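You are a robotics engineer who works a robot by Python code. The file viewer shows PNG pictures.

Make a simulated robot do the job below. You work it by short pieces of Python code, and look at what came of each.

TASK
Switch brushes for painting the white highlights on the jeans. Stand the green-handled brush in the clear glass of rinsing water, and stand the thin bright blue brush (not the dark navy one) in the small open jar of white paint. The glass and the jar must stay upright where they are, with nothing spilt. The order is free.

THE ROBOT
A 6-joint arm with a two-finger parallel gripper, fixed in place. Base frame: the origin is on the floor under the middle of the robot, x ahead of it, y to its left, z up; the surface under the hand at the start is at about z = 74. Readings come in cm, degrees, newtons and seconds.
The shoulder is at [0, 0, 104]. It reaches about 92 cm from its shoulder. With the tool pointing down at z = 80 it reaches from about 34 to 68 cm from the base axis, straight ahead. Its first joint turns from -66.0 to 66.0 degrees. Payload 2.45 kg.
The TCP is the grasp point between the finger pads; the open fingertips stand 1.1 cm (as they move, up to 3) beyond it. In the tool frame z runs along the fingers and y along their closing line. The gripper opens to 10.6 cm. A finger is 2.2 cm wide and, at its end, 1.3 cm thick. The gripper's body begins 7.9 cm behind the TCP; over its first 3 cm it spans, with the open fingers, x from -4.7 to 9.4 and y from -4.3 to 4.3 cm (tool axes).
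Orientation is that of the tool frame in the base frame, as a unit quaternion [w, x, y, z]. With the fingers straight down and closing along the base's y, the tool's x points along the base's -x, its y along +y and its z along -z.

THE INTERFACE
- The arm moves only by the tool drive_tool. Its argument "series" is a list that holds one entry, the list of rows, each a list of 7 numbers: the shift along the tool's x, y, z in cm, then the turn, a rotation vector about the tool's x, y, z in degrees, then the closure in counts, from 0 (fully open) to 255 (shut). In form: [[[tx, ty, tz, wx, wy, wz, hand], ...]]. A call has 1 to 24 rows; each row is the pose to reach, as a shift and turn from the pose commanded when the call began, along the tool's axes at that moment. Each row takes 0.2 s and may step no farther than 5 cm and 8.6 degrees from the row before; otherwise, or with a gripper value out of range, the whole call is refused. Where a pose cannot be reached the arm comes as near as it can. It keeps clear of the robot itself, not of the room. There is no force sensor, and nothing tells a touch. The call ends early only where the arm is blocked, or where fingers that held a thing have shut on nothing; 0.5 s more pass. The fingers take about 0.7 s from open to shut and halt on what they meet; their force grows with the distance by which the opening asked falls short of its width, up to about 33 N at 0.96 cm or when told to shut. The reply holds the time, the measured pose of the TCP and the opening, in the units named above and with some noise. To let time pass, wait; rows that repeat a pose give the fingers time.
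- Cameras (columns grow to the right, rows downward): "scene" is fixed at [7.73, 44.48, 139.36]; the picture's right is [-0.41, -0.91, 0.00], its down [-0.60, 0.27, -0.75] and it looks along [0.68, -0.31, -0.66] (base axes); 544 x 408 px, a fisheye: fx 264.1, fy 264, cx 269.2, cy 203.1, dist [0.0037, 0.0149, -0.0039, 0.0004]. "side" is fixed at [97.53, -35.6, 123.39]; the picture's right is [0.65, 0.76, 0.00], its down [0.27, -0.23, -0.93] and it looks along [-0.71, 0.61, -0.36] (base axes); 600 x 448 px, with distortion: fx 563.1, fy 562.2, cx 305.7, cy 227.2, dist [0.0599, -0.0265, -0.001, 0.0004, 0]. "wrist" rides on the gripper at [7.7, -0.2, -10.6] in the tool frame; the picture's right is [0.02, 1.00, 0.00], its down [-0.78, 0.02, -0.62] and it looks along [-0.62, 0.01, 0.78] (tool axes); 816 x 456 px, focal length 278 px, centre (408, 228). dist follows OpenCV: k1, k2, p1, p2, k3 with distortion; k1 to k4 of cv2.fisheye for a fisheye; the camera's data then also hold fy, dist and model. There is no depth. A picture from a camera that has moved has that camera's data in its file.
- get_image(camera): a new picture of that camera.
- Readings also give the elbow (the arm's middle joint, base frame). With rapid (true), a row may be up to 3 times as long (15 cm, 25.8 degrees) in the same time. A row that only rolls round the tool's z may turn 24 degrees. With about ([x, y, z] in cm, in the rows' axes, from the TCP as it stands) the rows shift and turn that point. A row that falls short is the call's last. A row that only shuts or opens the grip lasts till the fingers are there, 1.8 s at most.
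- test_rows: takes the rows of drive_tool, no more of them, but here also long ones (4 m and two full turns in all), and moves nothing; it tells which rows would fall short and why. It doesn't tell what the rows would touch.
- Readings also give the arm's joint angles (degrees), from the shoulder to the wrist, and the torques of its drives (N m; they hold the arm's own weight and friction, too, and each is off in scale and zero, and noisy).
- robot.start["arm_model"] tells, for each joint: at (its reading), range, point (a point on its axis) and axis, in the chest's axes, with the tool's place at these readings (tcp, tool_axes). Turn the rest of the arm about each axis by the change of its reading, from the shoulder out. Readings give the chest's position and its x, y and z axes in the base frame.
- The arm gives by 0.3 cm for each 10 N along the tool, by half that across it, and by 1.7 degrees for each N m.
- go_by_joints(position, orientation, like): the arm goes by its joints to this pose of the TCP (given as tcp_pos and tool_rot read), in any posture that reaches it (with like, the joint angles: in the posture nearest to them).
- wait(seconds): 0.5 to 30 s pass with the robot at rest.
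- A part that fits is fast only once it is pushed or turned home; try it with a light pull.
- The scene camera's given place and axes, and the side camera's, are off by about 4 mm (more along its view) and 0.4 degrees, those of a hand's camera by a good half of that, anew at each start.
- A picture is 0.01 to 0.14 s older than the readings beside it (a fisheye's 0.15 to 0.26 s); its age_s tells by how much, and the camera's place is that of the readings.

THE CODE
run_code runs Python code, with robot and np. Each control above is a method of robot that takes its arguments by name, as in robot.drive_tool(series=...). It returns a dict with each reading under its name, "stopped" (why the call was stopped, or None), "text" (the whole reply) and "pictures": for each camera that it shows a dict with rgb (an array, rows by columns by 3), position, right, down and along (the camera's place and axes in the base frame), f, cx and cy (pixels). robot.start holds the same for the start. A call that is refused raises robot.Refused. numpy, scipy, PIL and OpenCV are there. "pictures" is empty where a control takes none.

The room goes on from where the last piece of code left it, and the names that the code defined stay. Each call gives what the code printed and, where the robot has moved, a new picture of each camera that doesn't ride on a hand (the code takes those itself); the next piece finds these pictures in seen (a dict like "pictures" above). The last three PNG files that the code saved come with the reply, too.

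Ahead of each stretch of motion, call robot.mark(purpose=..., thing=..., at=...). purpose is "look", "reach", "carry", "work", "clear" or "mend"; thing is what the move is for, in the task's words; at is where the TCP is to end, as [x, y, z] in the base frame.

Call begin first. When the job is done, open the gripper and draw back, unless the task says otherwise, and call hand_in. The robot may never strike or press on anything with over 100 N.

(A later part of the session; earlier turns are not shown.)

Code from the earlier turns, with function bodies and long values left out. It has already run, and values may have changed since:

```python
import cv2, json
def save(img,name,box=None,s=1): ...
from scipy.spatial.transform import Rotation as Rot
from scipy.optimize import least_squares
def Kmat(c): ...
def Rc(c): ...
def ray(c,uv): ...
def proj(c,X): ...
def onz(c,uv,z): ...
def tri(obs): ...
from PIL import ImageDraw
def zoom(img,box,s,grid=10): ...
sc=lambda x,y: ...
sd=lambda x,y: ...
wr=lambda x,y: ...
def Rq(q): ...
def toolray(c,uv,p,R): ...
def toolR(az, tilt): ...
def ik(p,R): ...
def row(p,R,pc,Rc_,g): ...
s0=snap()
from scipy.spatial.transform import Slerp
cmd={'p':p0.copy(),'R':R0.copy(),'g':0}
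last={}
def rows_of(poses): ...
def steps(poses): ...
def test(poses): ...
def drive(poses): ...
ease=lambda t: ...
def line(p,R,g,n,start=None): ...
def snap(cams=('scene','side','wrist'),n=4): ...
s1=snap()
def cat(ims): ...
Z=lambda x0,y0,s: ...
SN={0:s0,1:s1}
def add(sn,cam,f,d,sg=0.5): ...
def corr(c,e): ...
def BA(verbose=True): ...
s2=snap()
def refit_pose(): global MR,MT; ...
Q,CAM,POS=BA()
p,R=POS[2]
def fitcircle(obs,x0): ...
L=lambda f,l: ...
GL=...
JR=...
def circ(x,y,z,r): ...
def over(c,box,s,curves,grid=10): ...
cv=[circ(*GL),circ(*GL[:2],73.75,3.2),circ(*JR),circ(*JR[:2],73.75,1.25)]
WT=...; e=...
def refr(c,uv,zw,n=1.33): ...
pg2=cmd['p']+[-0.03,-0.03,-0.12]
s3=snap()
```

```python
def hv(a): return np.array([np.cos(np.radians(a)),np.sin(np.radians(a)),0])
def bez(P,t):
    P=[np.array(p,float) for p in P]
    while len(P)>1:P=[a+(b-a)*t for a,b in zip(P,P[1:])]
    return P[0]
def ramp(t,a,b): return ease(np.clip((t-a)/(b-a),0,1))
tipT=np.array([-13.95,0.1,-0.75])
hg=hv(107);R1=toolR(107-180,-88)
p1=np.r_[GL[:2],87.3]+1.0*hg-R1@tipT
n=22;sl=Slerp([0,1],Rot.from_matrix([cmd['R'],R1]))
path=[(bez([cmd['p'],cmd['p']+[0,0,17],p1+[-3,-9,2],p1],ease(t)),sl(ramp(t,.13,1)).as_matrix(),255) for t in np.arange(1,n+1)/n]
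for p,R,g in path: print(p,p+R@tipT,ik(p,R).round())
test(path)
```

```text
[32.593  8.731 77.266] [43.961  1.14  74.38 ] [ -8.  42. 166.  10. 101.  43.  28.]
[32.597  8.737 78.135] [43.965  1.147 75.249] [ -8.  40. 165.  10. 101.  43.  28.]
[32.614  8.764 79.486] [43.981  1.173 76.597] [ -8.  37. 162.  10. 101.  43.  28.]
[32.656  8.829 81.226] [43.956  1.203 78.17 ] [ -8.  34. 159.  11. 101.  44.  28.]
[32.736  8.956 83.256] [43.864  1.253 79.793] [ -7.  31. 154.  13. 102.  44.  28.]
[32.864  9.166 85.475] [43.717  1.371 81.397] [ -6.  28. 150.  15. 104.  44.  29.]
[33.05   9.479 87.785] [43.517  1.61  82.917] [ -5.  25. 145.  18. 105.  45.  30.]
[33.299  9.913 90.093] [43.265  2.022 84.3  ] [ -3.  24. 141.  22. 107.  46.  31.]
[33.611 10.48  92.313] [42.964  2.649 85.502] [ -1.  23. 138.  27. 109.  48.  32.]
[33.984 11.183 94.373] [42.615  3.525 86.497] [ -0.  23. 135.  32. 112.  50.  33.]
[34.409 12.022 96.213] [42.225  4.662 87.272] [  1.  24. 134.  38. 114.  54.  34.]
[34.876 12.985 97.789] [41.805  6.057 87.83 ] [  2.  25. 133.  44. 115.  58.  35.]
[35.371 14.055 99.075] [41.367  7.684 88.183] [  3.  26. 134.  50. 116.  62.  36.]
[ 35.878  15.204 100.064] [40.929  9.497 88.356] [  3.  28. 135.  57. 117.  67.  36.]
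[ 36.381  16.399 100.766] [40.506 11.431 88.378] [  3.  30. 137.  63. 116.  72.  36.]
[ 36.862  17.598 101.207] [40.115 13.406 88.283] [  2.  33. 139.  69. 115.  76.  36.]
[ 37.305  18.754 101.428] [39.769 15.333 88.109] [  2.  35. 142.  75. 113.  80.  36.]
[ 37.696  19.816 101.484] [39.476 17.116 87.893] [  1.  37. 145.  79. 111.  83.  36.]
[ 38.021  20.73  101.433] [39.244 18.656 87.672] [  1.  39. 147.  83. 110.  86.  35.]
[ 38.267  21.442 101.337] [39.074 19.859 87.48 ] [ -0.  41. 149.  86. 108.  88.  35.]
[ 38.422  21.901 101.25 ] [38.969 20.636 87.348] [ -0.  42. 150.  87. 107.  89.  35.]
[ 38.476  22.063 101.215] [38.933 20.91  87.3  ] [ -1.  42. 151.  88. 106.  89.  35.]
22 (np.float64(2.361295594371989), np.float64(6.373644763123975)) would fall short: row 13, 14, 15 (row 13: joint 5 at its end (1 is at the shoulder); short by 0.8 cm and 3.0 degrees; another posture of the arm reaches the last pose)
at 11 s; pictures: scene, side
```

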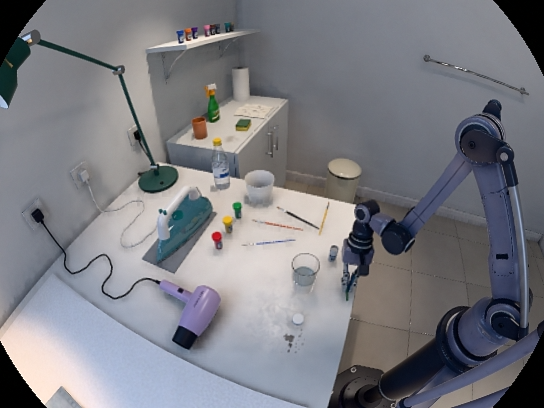

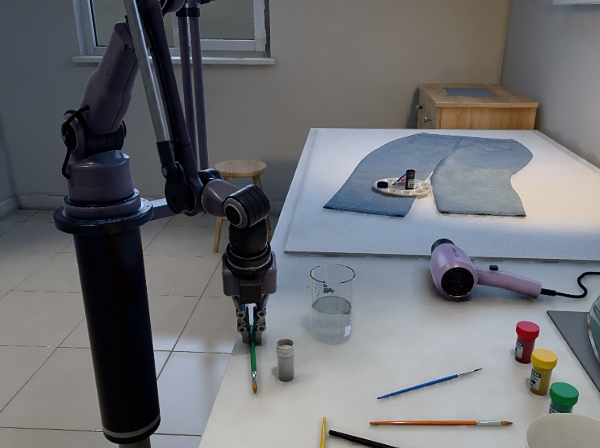

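```python
T0=np.array([[0,0,1],[0,1,0],[-1,0,0.]])
def Rw(p,e):
    M=Rot.from_euler('XYX',e,degrees=True).as_matrix()@T0
    a=np.arctan2(p[1],p[0])-np.arcsin(22.6*M[1,2]/np.hypot(p[0],p[1]))
    return Rot.from_euler('z',a).as_matrix()@M
def curve(ctrl,R1,g1,n,ra=(0,1),rg=(0,1),start=None):
    ps,Rs,gs=start or (cmd['p'],cmd['R'],cmd['g'])
    e0=ik(ps,Rs)[3:6];e1=ik(ctrl[-1],R1)[3:6];out=[]
    for t in np.arange(1,n+1)/n:
        p=bez([ps]+ctrl,ease(t));out.append((p,Rw(p,e0+(e1-e0)*ramp(t,*ra)),gs+(g1-gs)*ramp(t,*rg)))
    return out
path=curve([cmd['p']+[0,0,17],p1+[-3,-9,2],p1],R1,255,22,(.13,1))
for p,R,g in path: print(p,p+R@tipT,ik(p,R).round())
t=robot.test_rows(series=[rows_of(path)])['text'];print(t,steps(path))
tips=np.array([p+R@tipT for p,R,g in path])
ok=all(tp[2]>86.5 or np.linalg.norm(tp[:2]-GL[:2])>7 for tp in tips) and all(tp[2]>82 or np.linalg.norm(tp[:2]-JR[:2])>3.5 for tp in tips)
print(ok)
if ok and t.startswith('every'):
    robot.mark(purpose='carry',thing='green-handled brush',at=[39.0,20.7,87.6])
    drive(path)
    s4=snap()
    save(s4['wrist']['rgb'],'a.png',None,2)
    cat([zoom(s4['side']['rgb'],(270,125,390,350),5),zoom(s4['scene']['rgb'],(275,180,355,305),9)]).save('b.png')
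```

```text
[32.593  8.731 77.266] [43.961  1.141 74.38 ] [ -8.  42. 166.  10. 101.  43.  28.]
[32.597  8.737 78.135] [43.967  1.149 75.249] [ -8.  40. 165.  10. 101.  43.  28.]
[32.614  8.764 79.486] [43.987  1.181 76.598] [ -8.  37. 162.  10. 101.  43.  28.]
[32.656  8.829 81.226] [43.905  1.115 78.203] [ -8.  34. 159.  11. 101.  44.  28.]
[32.736  8.956 83.256] [43.666  0.929 79.899] [ -7.  30. 155.  13. 101.  45.  28.]
[32.864  9.166 85.475] [43.295  0.72  81.598] [ -5.  26. 151.  16. 101.  47.  28.]
[33.05   9.479 87.785] [42.817  0.597 83.216] [ -4.  23. 146.  20. 102.  49.  29.]
[33.299  9.913 90.093] [42.264  0.667 84.679] [ -2.  20. 143.  24. 102.  52.  29.]
[33.611 10.48  92.313] [41.677  1.025 85.931] [  0.  18. 140.  29. 102.  55.  29.]
[33.984 11.183 94.373] [41.105  1.739 86.939] [  2.  17. 138.  35. 103.  58.  30.]
[34.409 12.022 96.213] [40.594  2.84  87.691] [  4.  16. 137.  40. 103.  61.  30.]
[34.876 12.985 97.789] [40.177  4.32  88.197] [  5.  17. 136.  46. 104.  65.  30.]
[35.371 14.055 99.075] [39.866  6.133 88.482] [  6.  18. 137.  53. 104.  68.  30.]
[ 35.878  15.204 100.064] [39.653  8.202 88.58 ] [  6.  20. 139.  59. 104.  72.  31.]
[ 36.381  16.399 100.766] [39.512 10.422 88.533] [  5.  23. 141.  64. 105.  75.  31.]
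[ 36.862  17.598 101.207] [39.411 12.68  88.381] [  5.  27. 143.  70. 105.  79.  32.]
[ 37.305  18.754 101.428] [39.32  14.855 88.165] [  4.  30. 145.  75. 105.  82.  32.]
[ 37.696  19.816 101.484] [39.225 16.834 87.921] [  2.  34. 147.  79. 106.  84.  33.]
[ 38.021  20.73  101.433] [39.124 18.513 87.684] [  1.  37. 149.  83. 106.  86.  34.]
[ 38.267  21.442 101.337] [39.03  19.801 87.484] [  0.  40. 150.  86. 106.  88.  34.]
[ 38.422  21.901 101.25 ] [38.96  20.622 87.349] [ -0.  42. 150.  87. 106.  89.  35.]
[ 38.476  22.063 101.215] [38.933 20.91  87.3  ] [ -1.  42. 151.  88. 106.  89.  35.]
every row is in reach (np.float64(2.361295594371989), np.float64(6.847794469239826))
True
clock: 12.7
tcp_pos: [33.58, 10.19, 90.56]
tool_rot: [-0.191, 0.398, 0.885, 0.148]
gripper_width: 0.01
joint angles: [-1.2, 20.3, 0.0, 141.9, 25.4, 102.1, 52.5]
joint torques: [-0.23, -10.48, 0.35, -6.93, 0.67, 0.4, -0.08]
elbow: [10.65, -0.04, 133.12]
joints allow a turn about the tool's z of: [120.0, -220.0]
chest position: [-0.01, -0.06, 103.93]
chest axes: [[1.0, 0.0, 0.0], [0.0, 1.0, 0.0], [0.0, 0.0, 1.0]]
stopped in row 9: the held thing left the tool; the commanded pose is now the measured one
stopped stopped in row 9: the held thing left the tool; the commanded pose is now the measured one err [ -4.896 -11.873 -10.655] [ 16.846 -58.521 -18.376]
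at 13 s; pictures: scene, side, a.png, b.png
```

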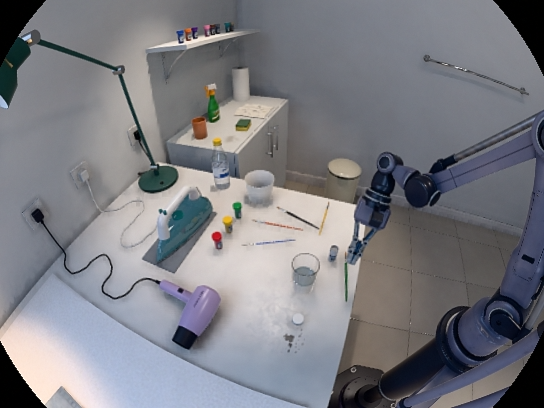

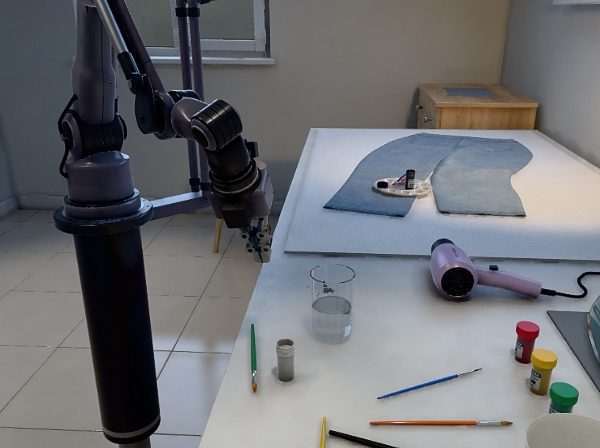

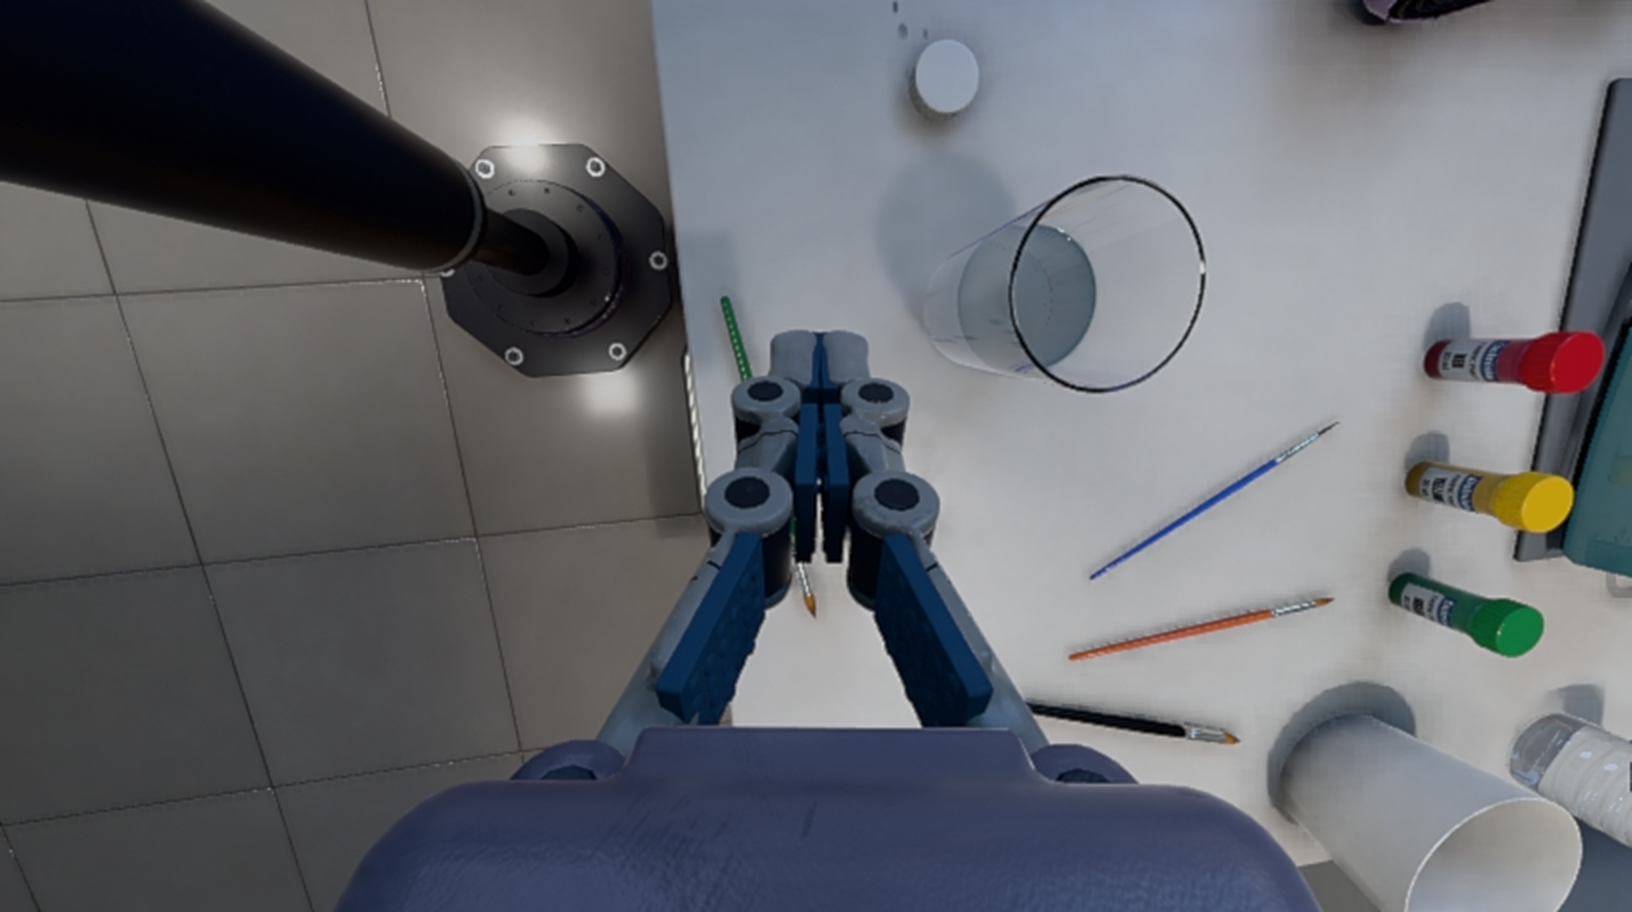

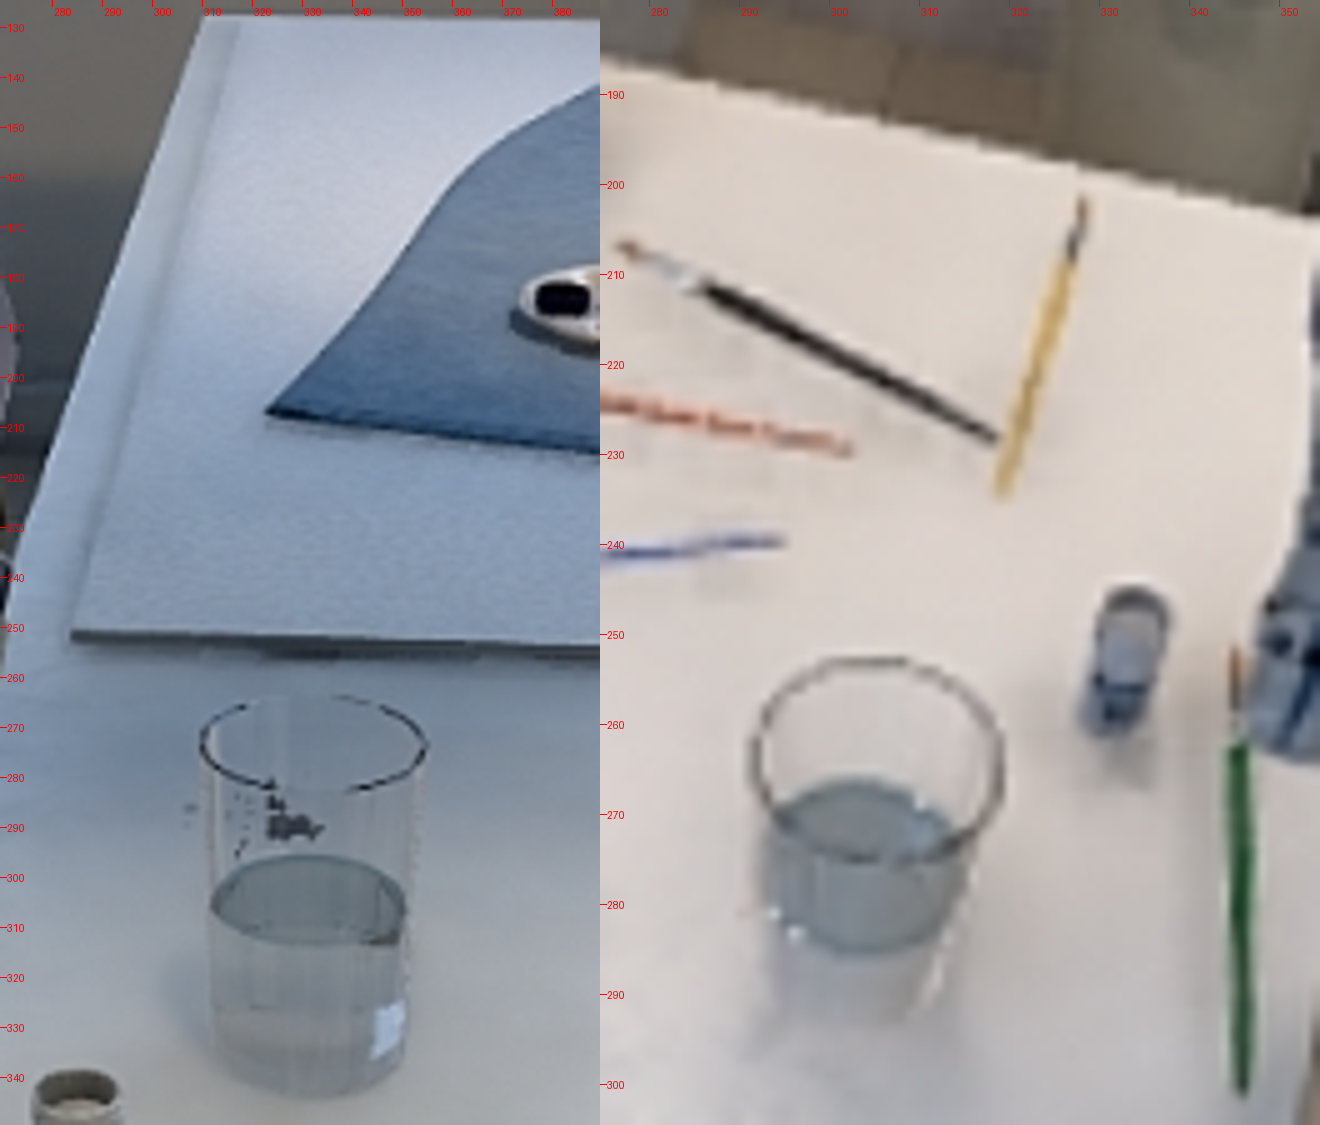

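```python
SN[4]=s4;SN[3]=s3;refit_pose()
for k,s in SN.items(): print(k,s['p'],s['pm'],s.get('tq'))
zoom(s4['wrist']['rgb'],(345,135,480,320),7).save('a.png')
zoom(s4['wrist']['rgb'],(510,200,690,385),7).save('b.png')
cat([zoom(s['side']['rgb'],(232,315,272,398),12,5) for s in (s0,s2,s3,s4)]).save('c.png')
# diameter profile
from scipy.ndimage import map_coordinates
def profile(c,A,B,ss,chan):
    d=(B-A)/np.linalg.norm(B-A);img=chan(c['rgb'].astype(float));out=[]
    for s in ss:
        X=A+d*s;n=np.cross(d,X-c['position']);n/=np.linalg.norm(n)
        o=np.linspace(-.7,.7,141);v=np.mean([map_coordinates(img,(proj(c,X+d*e+o[:,None]*n)-.5).T[::-1],order=1) for e in np.linspace(-.3,.3,7)],0)
        m=np.median(v[55:86]);il=np.argmax(v<(v[:12].mean()+m)/2);ir=140-np.argmax(v[::-1]<(v[-12:].mean()+m)/2)
        out.append(o[ir]-o[il])
    return np.array(out)
ss=np.arange(5,18.)
print(ss)
for k in (1,2): print(profile(CAM[k,'wrist'],Q['g_tip'],Q['g_end'],ss,lambda i:i[...,0]))
print(profile(CAM[1,'wrist'],Q['b_tip'],Q['b_end'],ss,lambda i:i[...,0]))
print(profile(CAM[0,'side'],Q['b_tip'],Q['b_end'],ss,lambda i:i[...,0]))
```

```text
0 [ 42.379   1.398 114.422] [ 42.39   1.3  114.41] None
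1 [32.781  9.121 83.409] [32.67  9.1  83.46] [ -0.58 -11.76   0.45  -5.97   0.23   0.39  -0.07]
2 [32.772  8.828 77.11 ] [32.74  8.81 77.06] [ -0.67 -11.48   0.62  -3.52   0.03   0.17  -0.02]
4 [33.456 10.159 90.608] [33.58 10.19 90.56] [ -0.23 -10.48   0.35  -6.93   0.67   0.4   -0.08]
3 [32.624  8.733 76.998] [32.69  8.78 77.06] [ -0.63 -11.67   0.42  -3.88   0.13   0.27  -0.02]
[ 5.  6.  7.  8.  9. 10. 11. 12. 13. 14. 15. 16. 17.]
[0.68 0.73 0.74 0.75 0.75 0.78 0.75 0.72 0.68 0.66 0.63 0.56 0.55]
[0.67 0.7  0.73 0.73 0.73 0.71 0.7  0.67 0.61 0.87 0.66 0.58 0.58]
[0.4  0.42 0.43 0.42 0.39 0.38 0.39 0.37 0.35 0.35 0.33 0.31 0.29]
[0.41 0.44 0.46 0.43 0.45 0.41 0.44 0.39 0.4  0.41 0.4  0.38 0.32]
at 13 s; pictures: a.png, b.png, c.png
```

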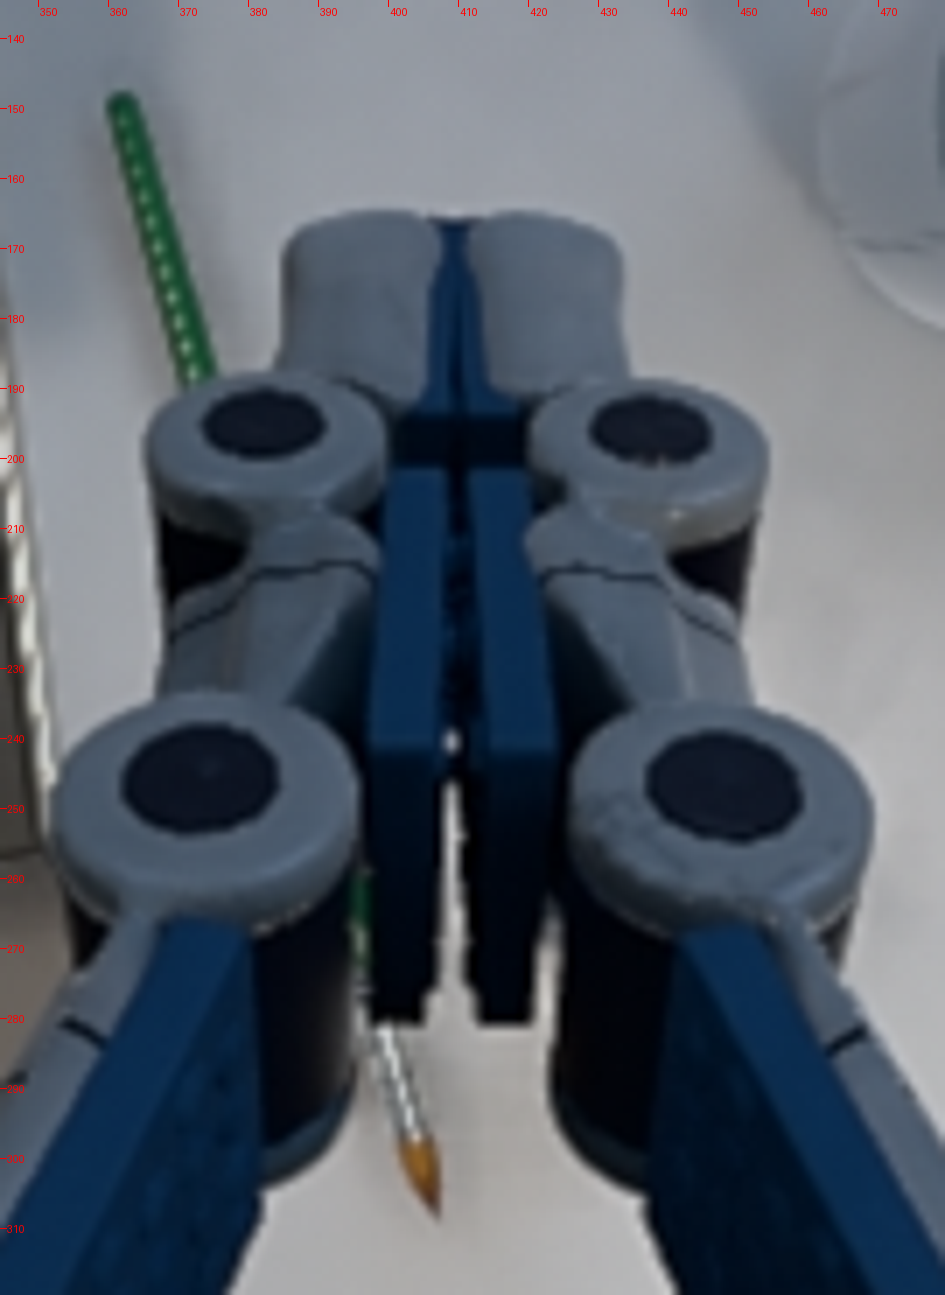

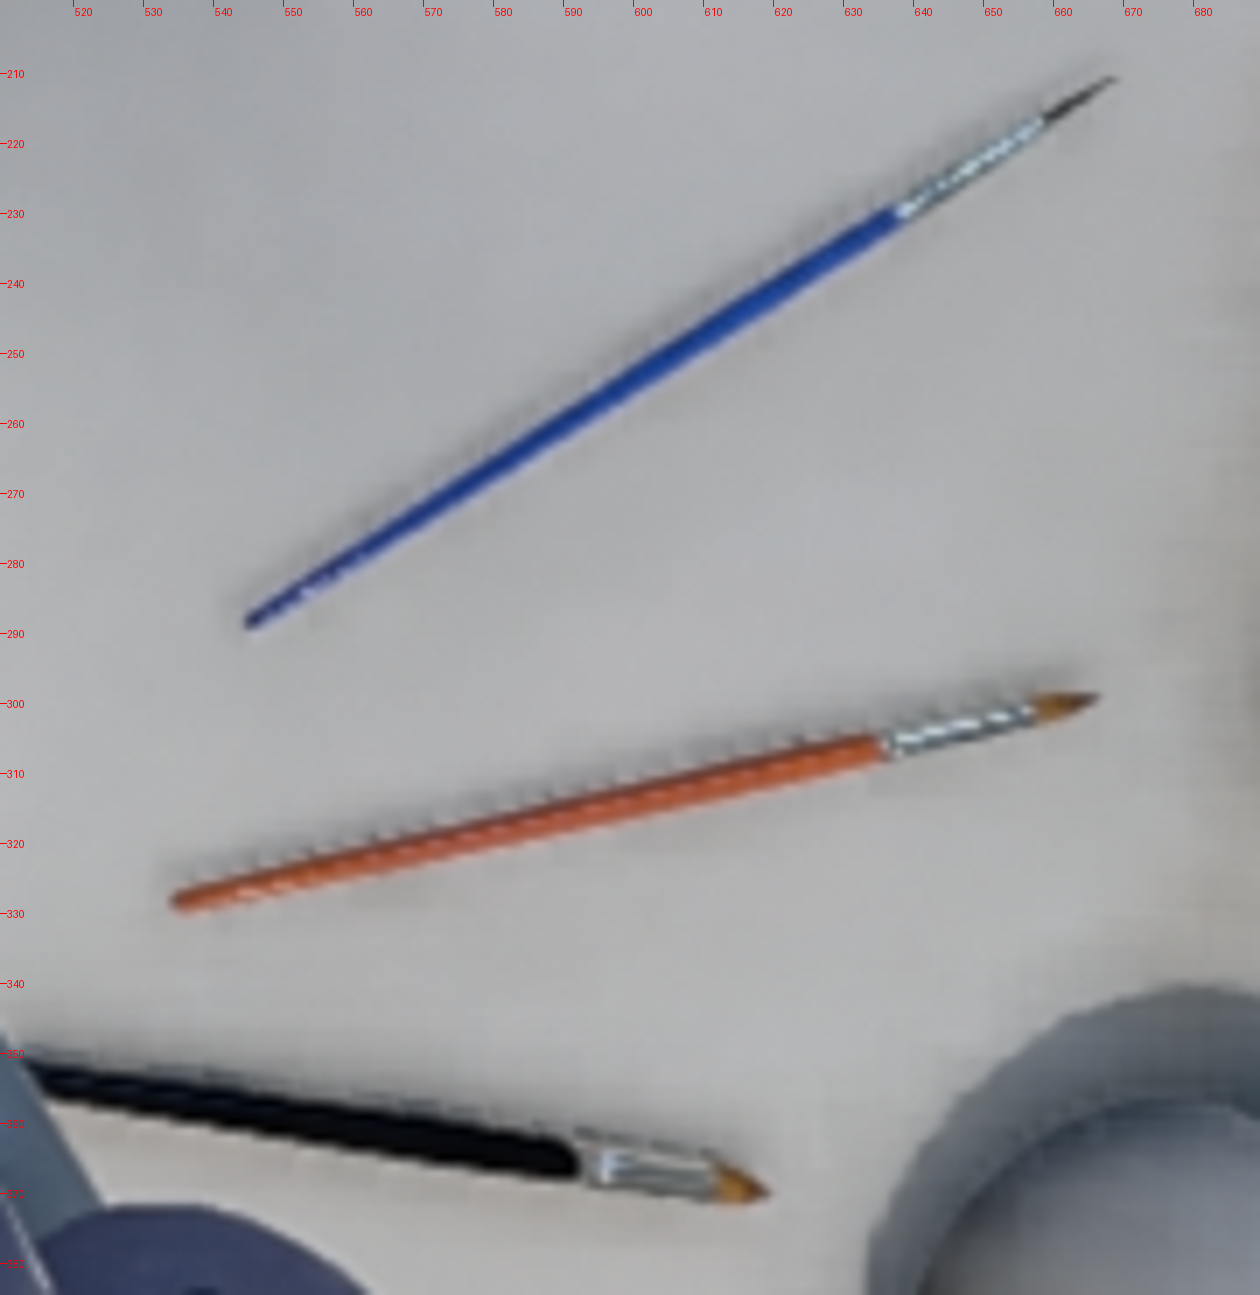

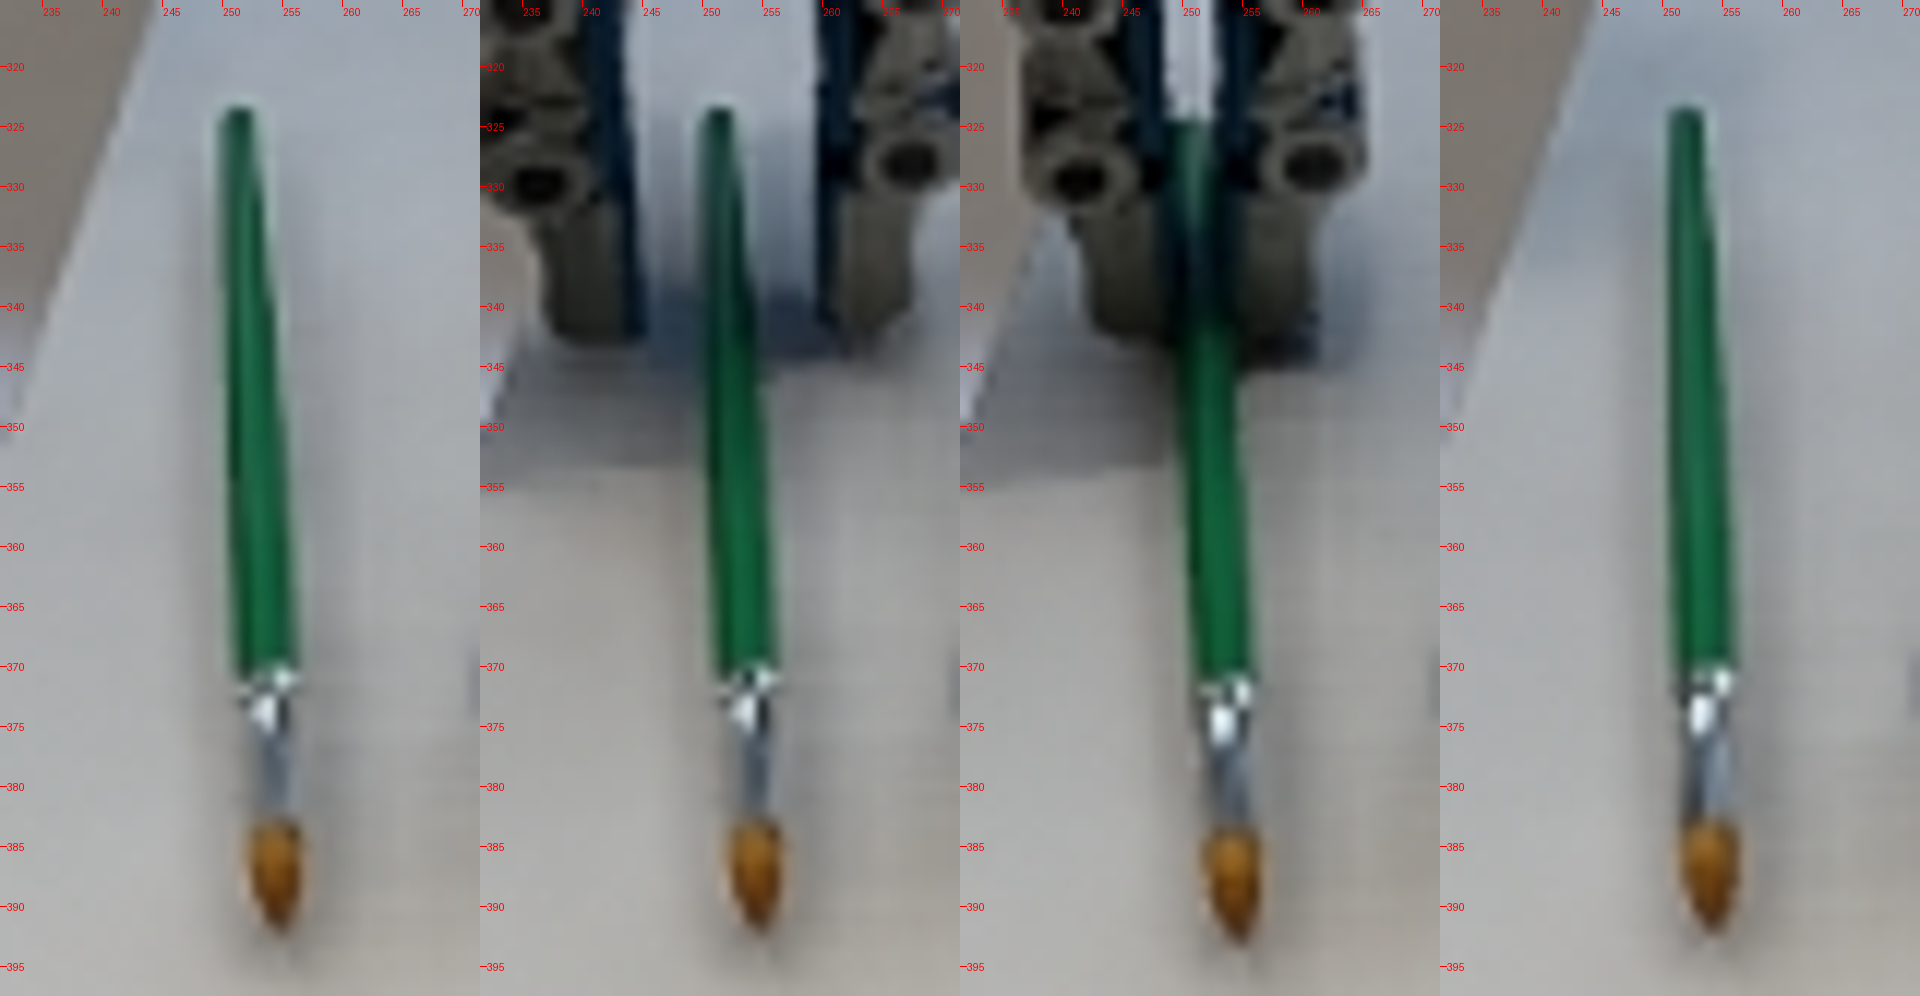

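```python
add(4,'wrist',Z(345,135,7),{'g2_end':(119,92),'g2_tip':(440,1222),('K',1,-1,0):(264,425),('K',1,1,0):(651,431),('K',1,-1,1):(200,779),('K',1,1,1):(725,787)})
add(4,'wrist',Z(510,200,7),{'b_tip':(1119,76),'b_fer':(898,213),'b_end':(245,626),'o_tip':(1102,698),'o_fer':(882,746),'o_end':(171,903),'k_tip':(772,1192)})
add(4,'side',Z(232-120,315,12),{'g2_end':(1686,112),'g2_tip':(1714,938)},0.7)
add(4,'scene',Z(275-600/9,180,9),{'g2_end':(1242,1095),'g2_tip':(1235,642)},0.6)
add(3,'wrist',Z(310,80,4),{('K',1,-1,0):(260,457),('K',1,1,0):(541,462),('K',1,-1,1):(218,657),('K',1,1,1):(590,663)})
add(3,'side',Z(232-80,315,12),{('K',-1,-1,0):(1080,180),('K',-1,1,0):(1313,165)},0.3)
import time;t0=time.time()
Q,CAM,POS=BA();print(time.time()-t0)
cmd['p']=(POS[4][0]+s4['pm'])/2;cmd['R']=POS[4][1];cmd['g']=255
gt=Q['g2_tip'].copy();ge=Q['g2_end'].copy();gt[2]=ge[2]=74.15;gd=(gt-ge)/np.linalg.norm(gt-ge);az=np.degrees(np.arctan2(gd[1],gd[0]));print(az)
for s,t in [(11,-6),(11.3,-7),(11.3,-8),(12,-9)]:
    R=toolR(az,t);p=gt-s*gd-2.6*R[:,2];p[2]=76.65
    print(s,t,p,ik(p,R));test([(p,R,210)])
```

```text
scene [-0.072  0.024 -0.38   0.069  0.04   0.434] [0.197 0.227 0.17  0.17  0.155 0.139]
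side [-0.123  0.042  0.182  0.043 -0.172 -0.048] [0.184 0.228 0.183 0.154 0.128 0.097]
wrist [-0.102  0.065  0.31   0.073  0.19   0.064] [0.02  0.041 0.069 0.111 0.093 0.057]
('pose', 0) [ 0.017  0.041  0.     0.094 -0.065  0.026] [0.045 0.048 0.047 0.078 0.086 0.085]
('zt', 0) [ 1.094 10.571] [0.041 0.036]
('pose', 1) [-0.047 -0.03   0.013  0.029  0.058  0.047] [0.035 0.032 0.034 0.086 0.083 0.078]
('zt', 1) [3.007 2.318] [0.045 0.031]
('pose', 2) [-0.026  0.007 -0.021 -0.012 -0.002  0.004] [0.036 0.033 0.038 0.097 0.097 0.094]
('zt', 2) [3.015 2.321] [0.045 0.034]
('pose', 4) [ 0.048 -0.039  0.008 -0.069 -0.044 -0.102] [0.049 0.046 0.045 0.096 0.084 0.089]
('zt', 4) [ 2.798 -0.123] [0.045 0.043]
('pose', 3) [ 0.012  0.019 -0.     0.001 -0.     0.002] [0.044 0.041 0.041 0.1   0.1   0.1  ]
('zt', 3) [2.892 0.502] [0.045 0.041]
k [1.171 1.296 3.021 6.259] [0.038 0.019 0.056 0.053]
b_end [55.405 13.339 73.946] [0.076 0.065 0.095]
b_fer [59.389 26.017 73.977] [0.083 0.08  0.102]
b_tip [60.731 30.274 73.976] [0.085 0.086 0.105]
corner [ 57.461 -19.931  73.506] [0.387 0.387 0.752]
g2_end [28.698 11.64  74.147] [0.07  0.067 0.147]
g2_tip [43.763  1.281 74.089] [0.079 0.074 0.114]
g_end [28.756 11.492 74.135] [0.047 0.042 0.149]
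g_fer [40.023  3.875 74.289] [0.062 0.053 0.096]
g_tip [43.784  1.368 74.153] [0.068 0.064 0.101]
k_end [56.104  3.712 74.186] [0.097 0.094 0.136]
k_tip [72.386 12.024 74.069] [0.276 0.095 0.241]
o_end [58.142  8.883 73.977] [0.082 0.073 0.102]
o_fer [66.925 19.406 74.052] [0.092 0.08  0.104]
o_tip [69.898 22.858 73.976] [0.094 0.086 0.107]
y_end [53.693  5.172 74.151] [0.094 0.092 0.137]
y_tip [66.567 -7.613 73.995] [0.416 0.19  0.624]
rms 0.33362605986279953
(1, 'wrist', ('K', 1, -1, 0)) [-1.158 -0.002]
(2, 'wrist', ('K', 1, -1, 0)) [-1.159 -0.101]
(4, 'wrist', ('K', 1, -1, 0)) [-1.364 -0.326]
(4, 'wrist', ('K', 1, 1, 0)) [ 1.148 -0.169]
4.1669206619262695
-34.512866804405036
11 -6 [34.923  7.36  76.65 ] [ -9.275  41.888 166.902   4.16   94.328  43.945  27.78 ]
1 (np.float64(14.282139451474817), np.float64(26.296308410528603)) every row is in reach
11.3 -7 [34.713  7.504 76.65 ] [ -9.13   42.036 166.822   4.844  95.06   43.857  27.885]
1 (np.float64(14.235762931183087), np.float64(25.537216687574006)) every row is in reach
11.3 -8 [34.75   7.479 76.65 ] [ -8.674  42.31  166.401   5.494  95.824  43.466  28.206]
1 (np.float64(14.243627377193691), np.float64(24.794929912315318)) every row is in reach
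12 -9 [34.21  7.85 76.65] [ -8.95   42.337 166.818   6.218  96.52   43.818  28.026]
1 (np.float64(14.142814919250739), np.float64(24.071003140419784)) every row is in reach
at 13 s; pictures: scene, side
```

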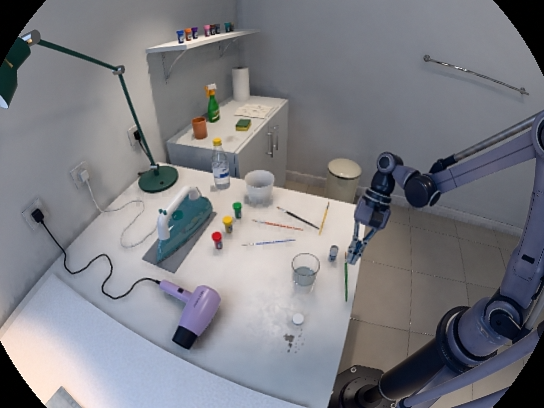

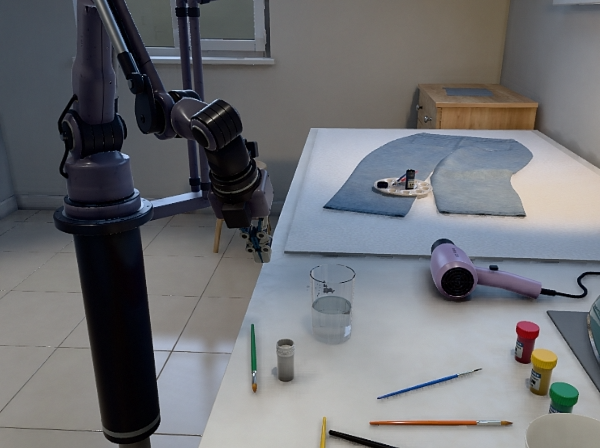

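```python
def drive(poses):
    r=robot.drive_tool(series=[rows_of(poses)])
    cmd['p'],cmd['R'],cmd['g']=poses[-1]
    last.update(p=np.array(r['tcp_pos']),R=Rq(r['tool_rot']),w=r['gripper_width'],tq=np.array(r['joint torques']),q=np.array(r['joint angles']))
    print('t',r['clock'],'p',last['p'],'w',last['w'],'q',last['q'],'tq',last['tq']); print('stopped',r['stopped'],'err',last['p']-cmd['p'],Rot.from_matrix(cmd['R'].T@last['R']).as_rotvec(degrees=True))
    if r['stopped']: cmd['p'],cmd['R']=last['p'].copy(),last['R'].copy()
    return r
def campose(s):
    R=Rot.from_matrix(Rc(s['wrist']).T@MR.T).as_matrix();return s['wrist']['position']-R@MT,R
Rg=toolR(az,-7);pg=gt-11.1*gd-2.6*Rg[:,2];pg[2]=76.8
path=curve([pg+[-.3,.6,9],pg+[0,0,5],pg],Rg,205,13,(0,.7),(0,.4))
test(path)
robot.mark(purpose='mend',thing='green-handled brush',at=[float(v) for v in pg])
drive(path)
s5=snap();print(campose(s5)[0])
zoom(s5['wrist']['rgb'],(310,30,510,370),4).save('a.png')
cat([zoom(s5['side']['rgb'],(220,310,290,400),12,5),zoom(s5['scene']['rgb'],(315,245,380,315),12,5)]).save('b.png')
```

```text
13 (np.float64(1.5706377568391992), np.float64(4.225079461913189)) every row is in reach
t 15.6 p [34.9   7.46 77.15] w 2.05 q [ -9.   41.4   0.  165.7   4.9  95.1  43.6] tq [ -0.77 -10.54   0.71  -3.93  -0.08   0.05  -0.04]
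stopped None err [0.022 0.069 0.35 ] [ 0.009 -0.033 -0.113]
[34.859  7.444 77.032]
at 16 s; pictures: scene, side, a.png, b.png
```

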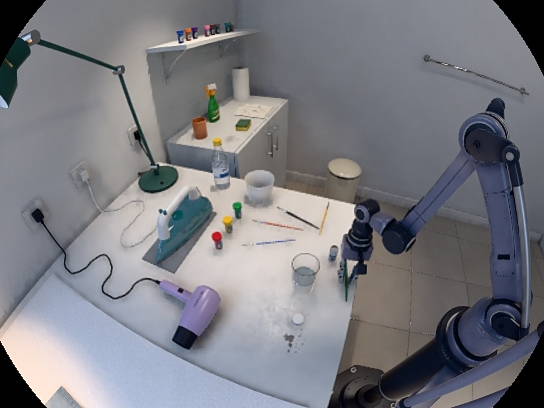

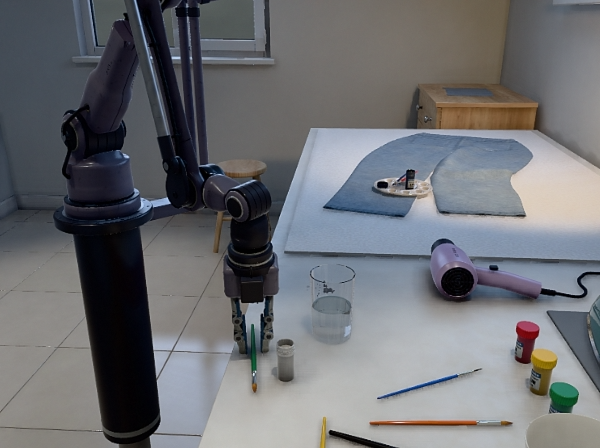

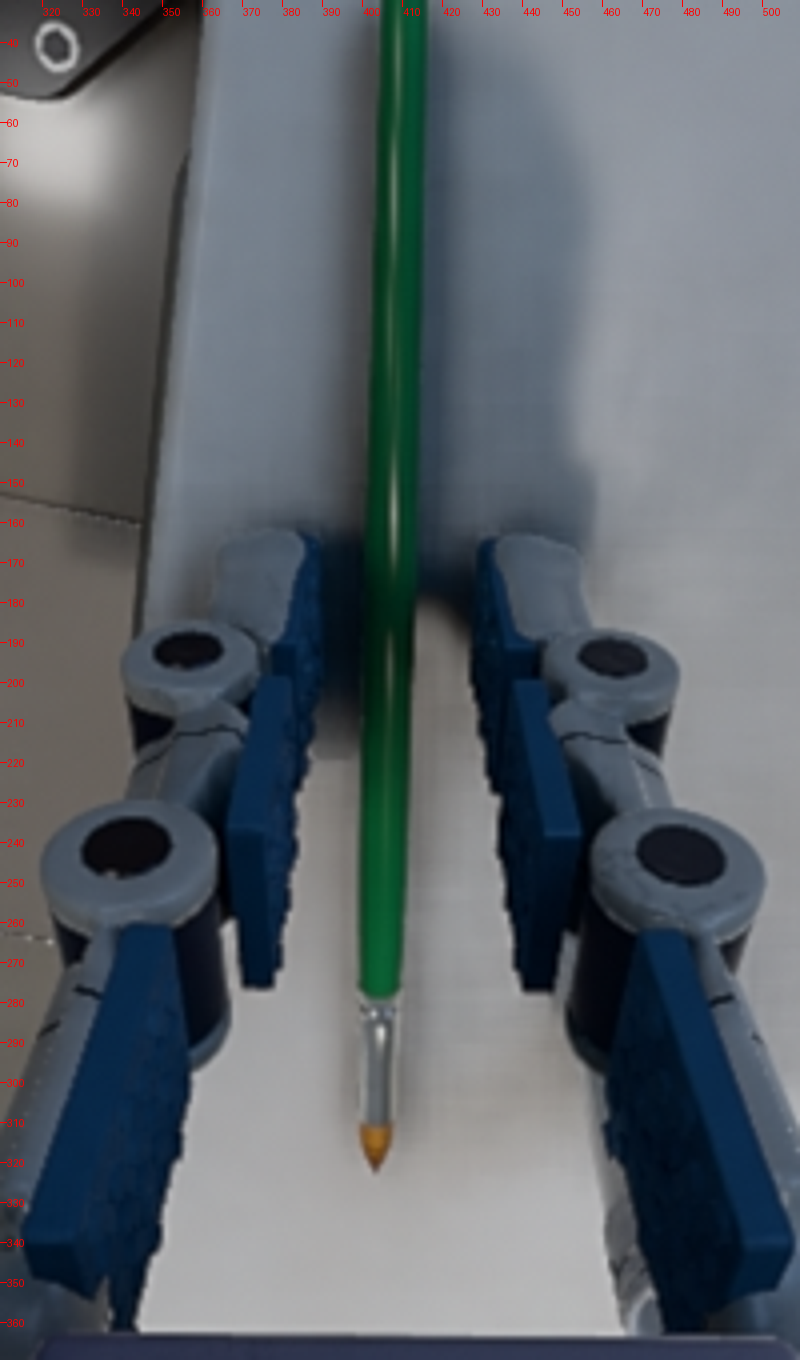

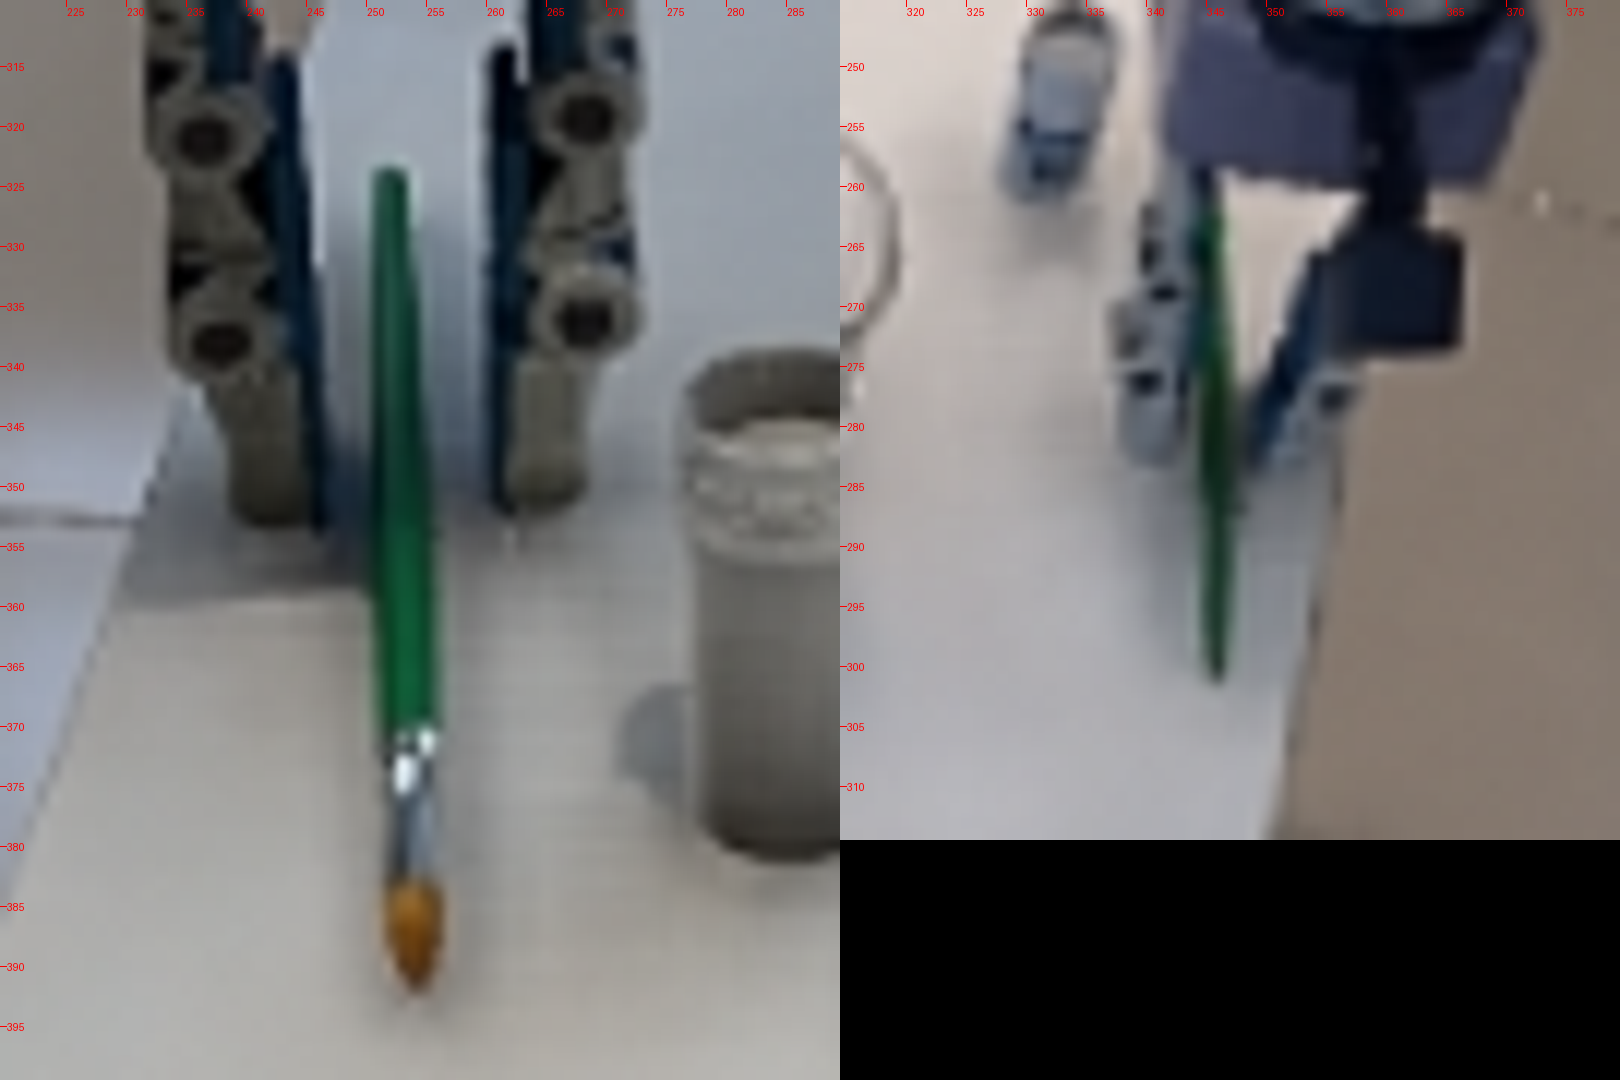

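```python
drive([(cmd['p'],cmd['R'],248)])
s6=snap();print(campose(s6)[0])
cat([zoom(s['wrist']['rgb'],(340,0,480,340),4) for s in (s5,s6)]).save('a.png')
cat([zoom(s['side']['rgb'],(220,310,290,400),12,5) for s in (s5,s6)]).save('b.png')
```

```text
t 16.6 p [34.99  7.42 76.91] w 0.78 q [ -9.   41.5   0.  165.9   4.8  95.1  43.7] tq [ -0.68 -11.51   0.17  -4.19   0.02   0.05  -0.06]
stopped None err [0.112 0.029 0.11 ] [-0.032 -0.144 -0.005]
[34.942  7.346 76.959]
at 17 s; pictures: scene, side, a.png, b.png
```

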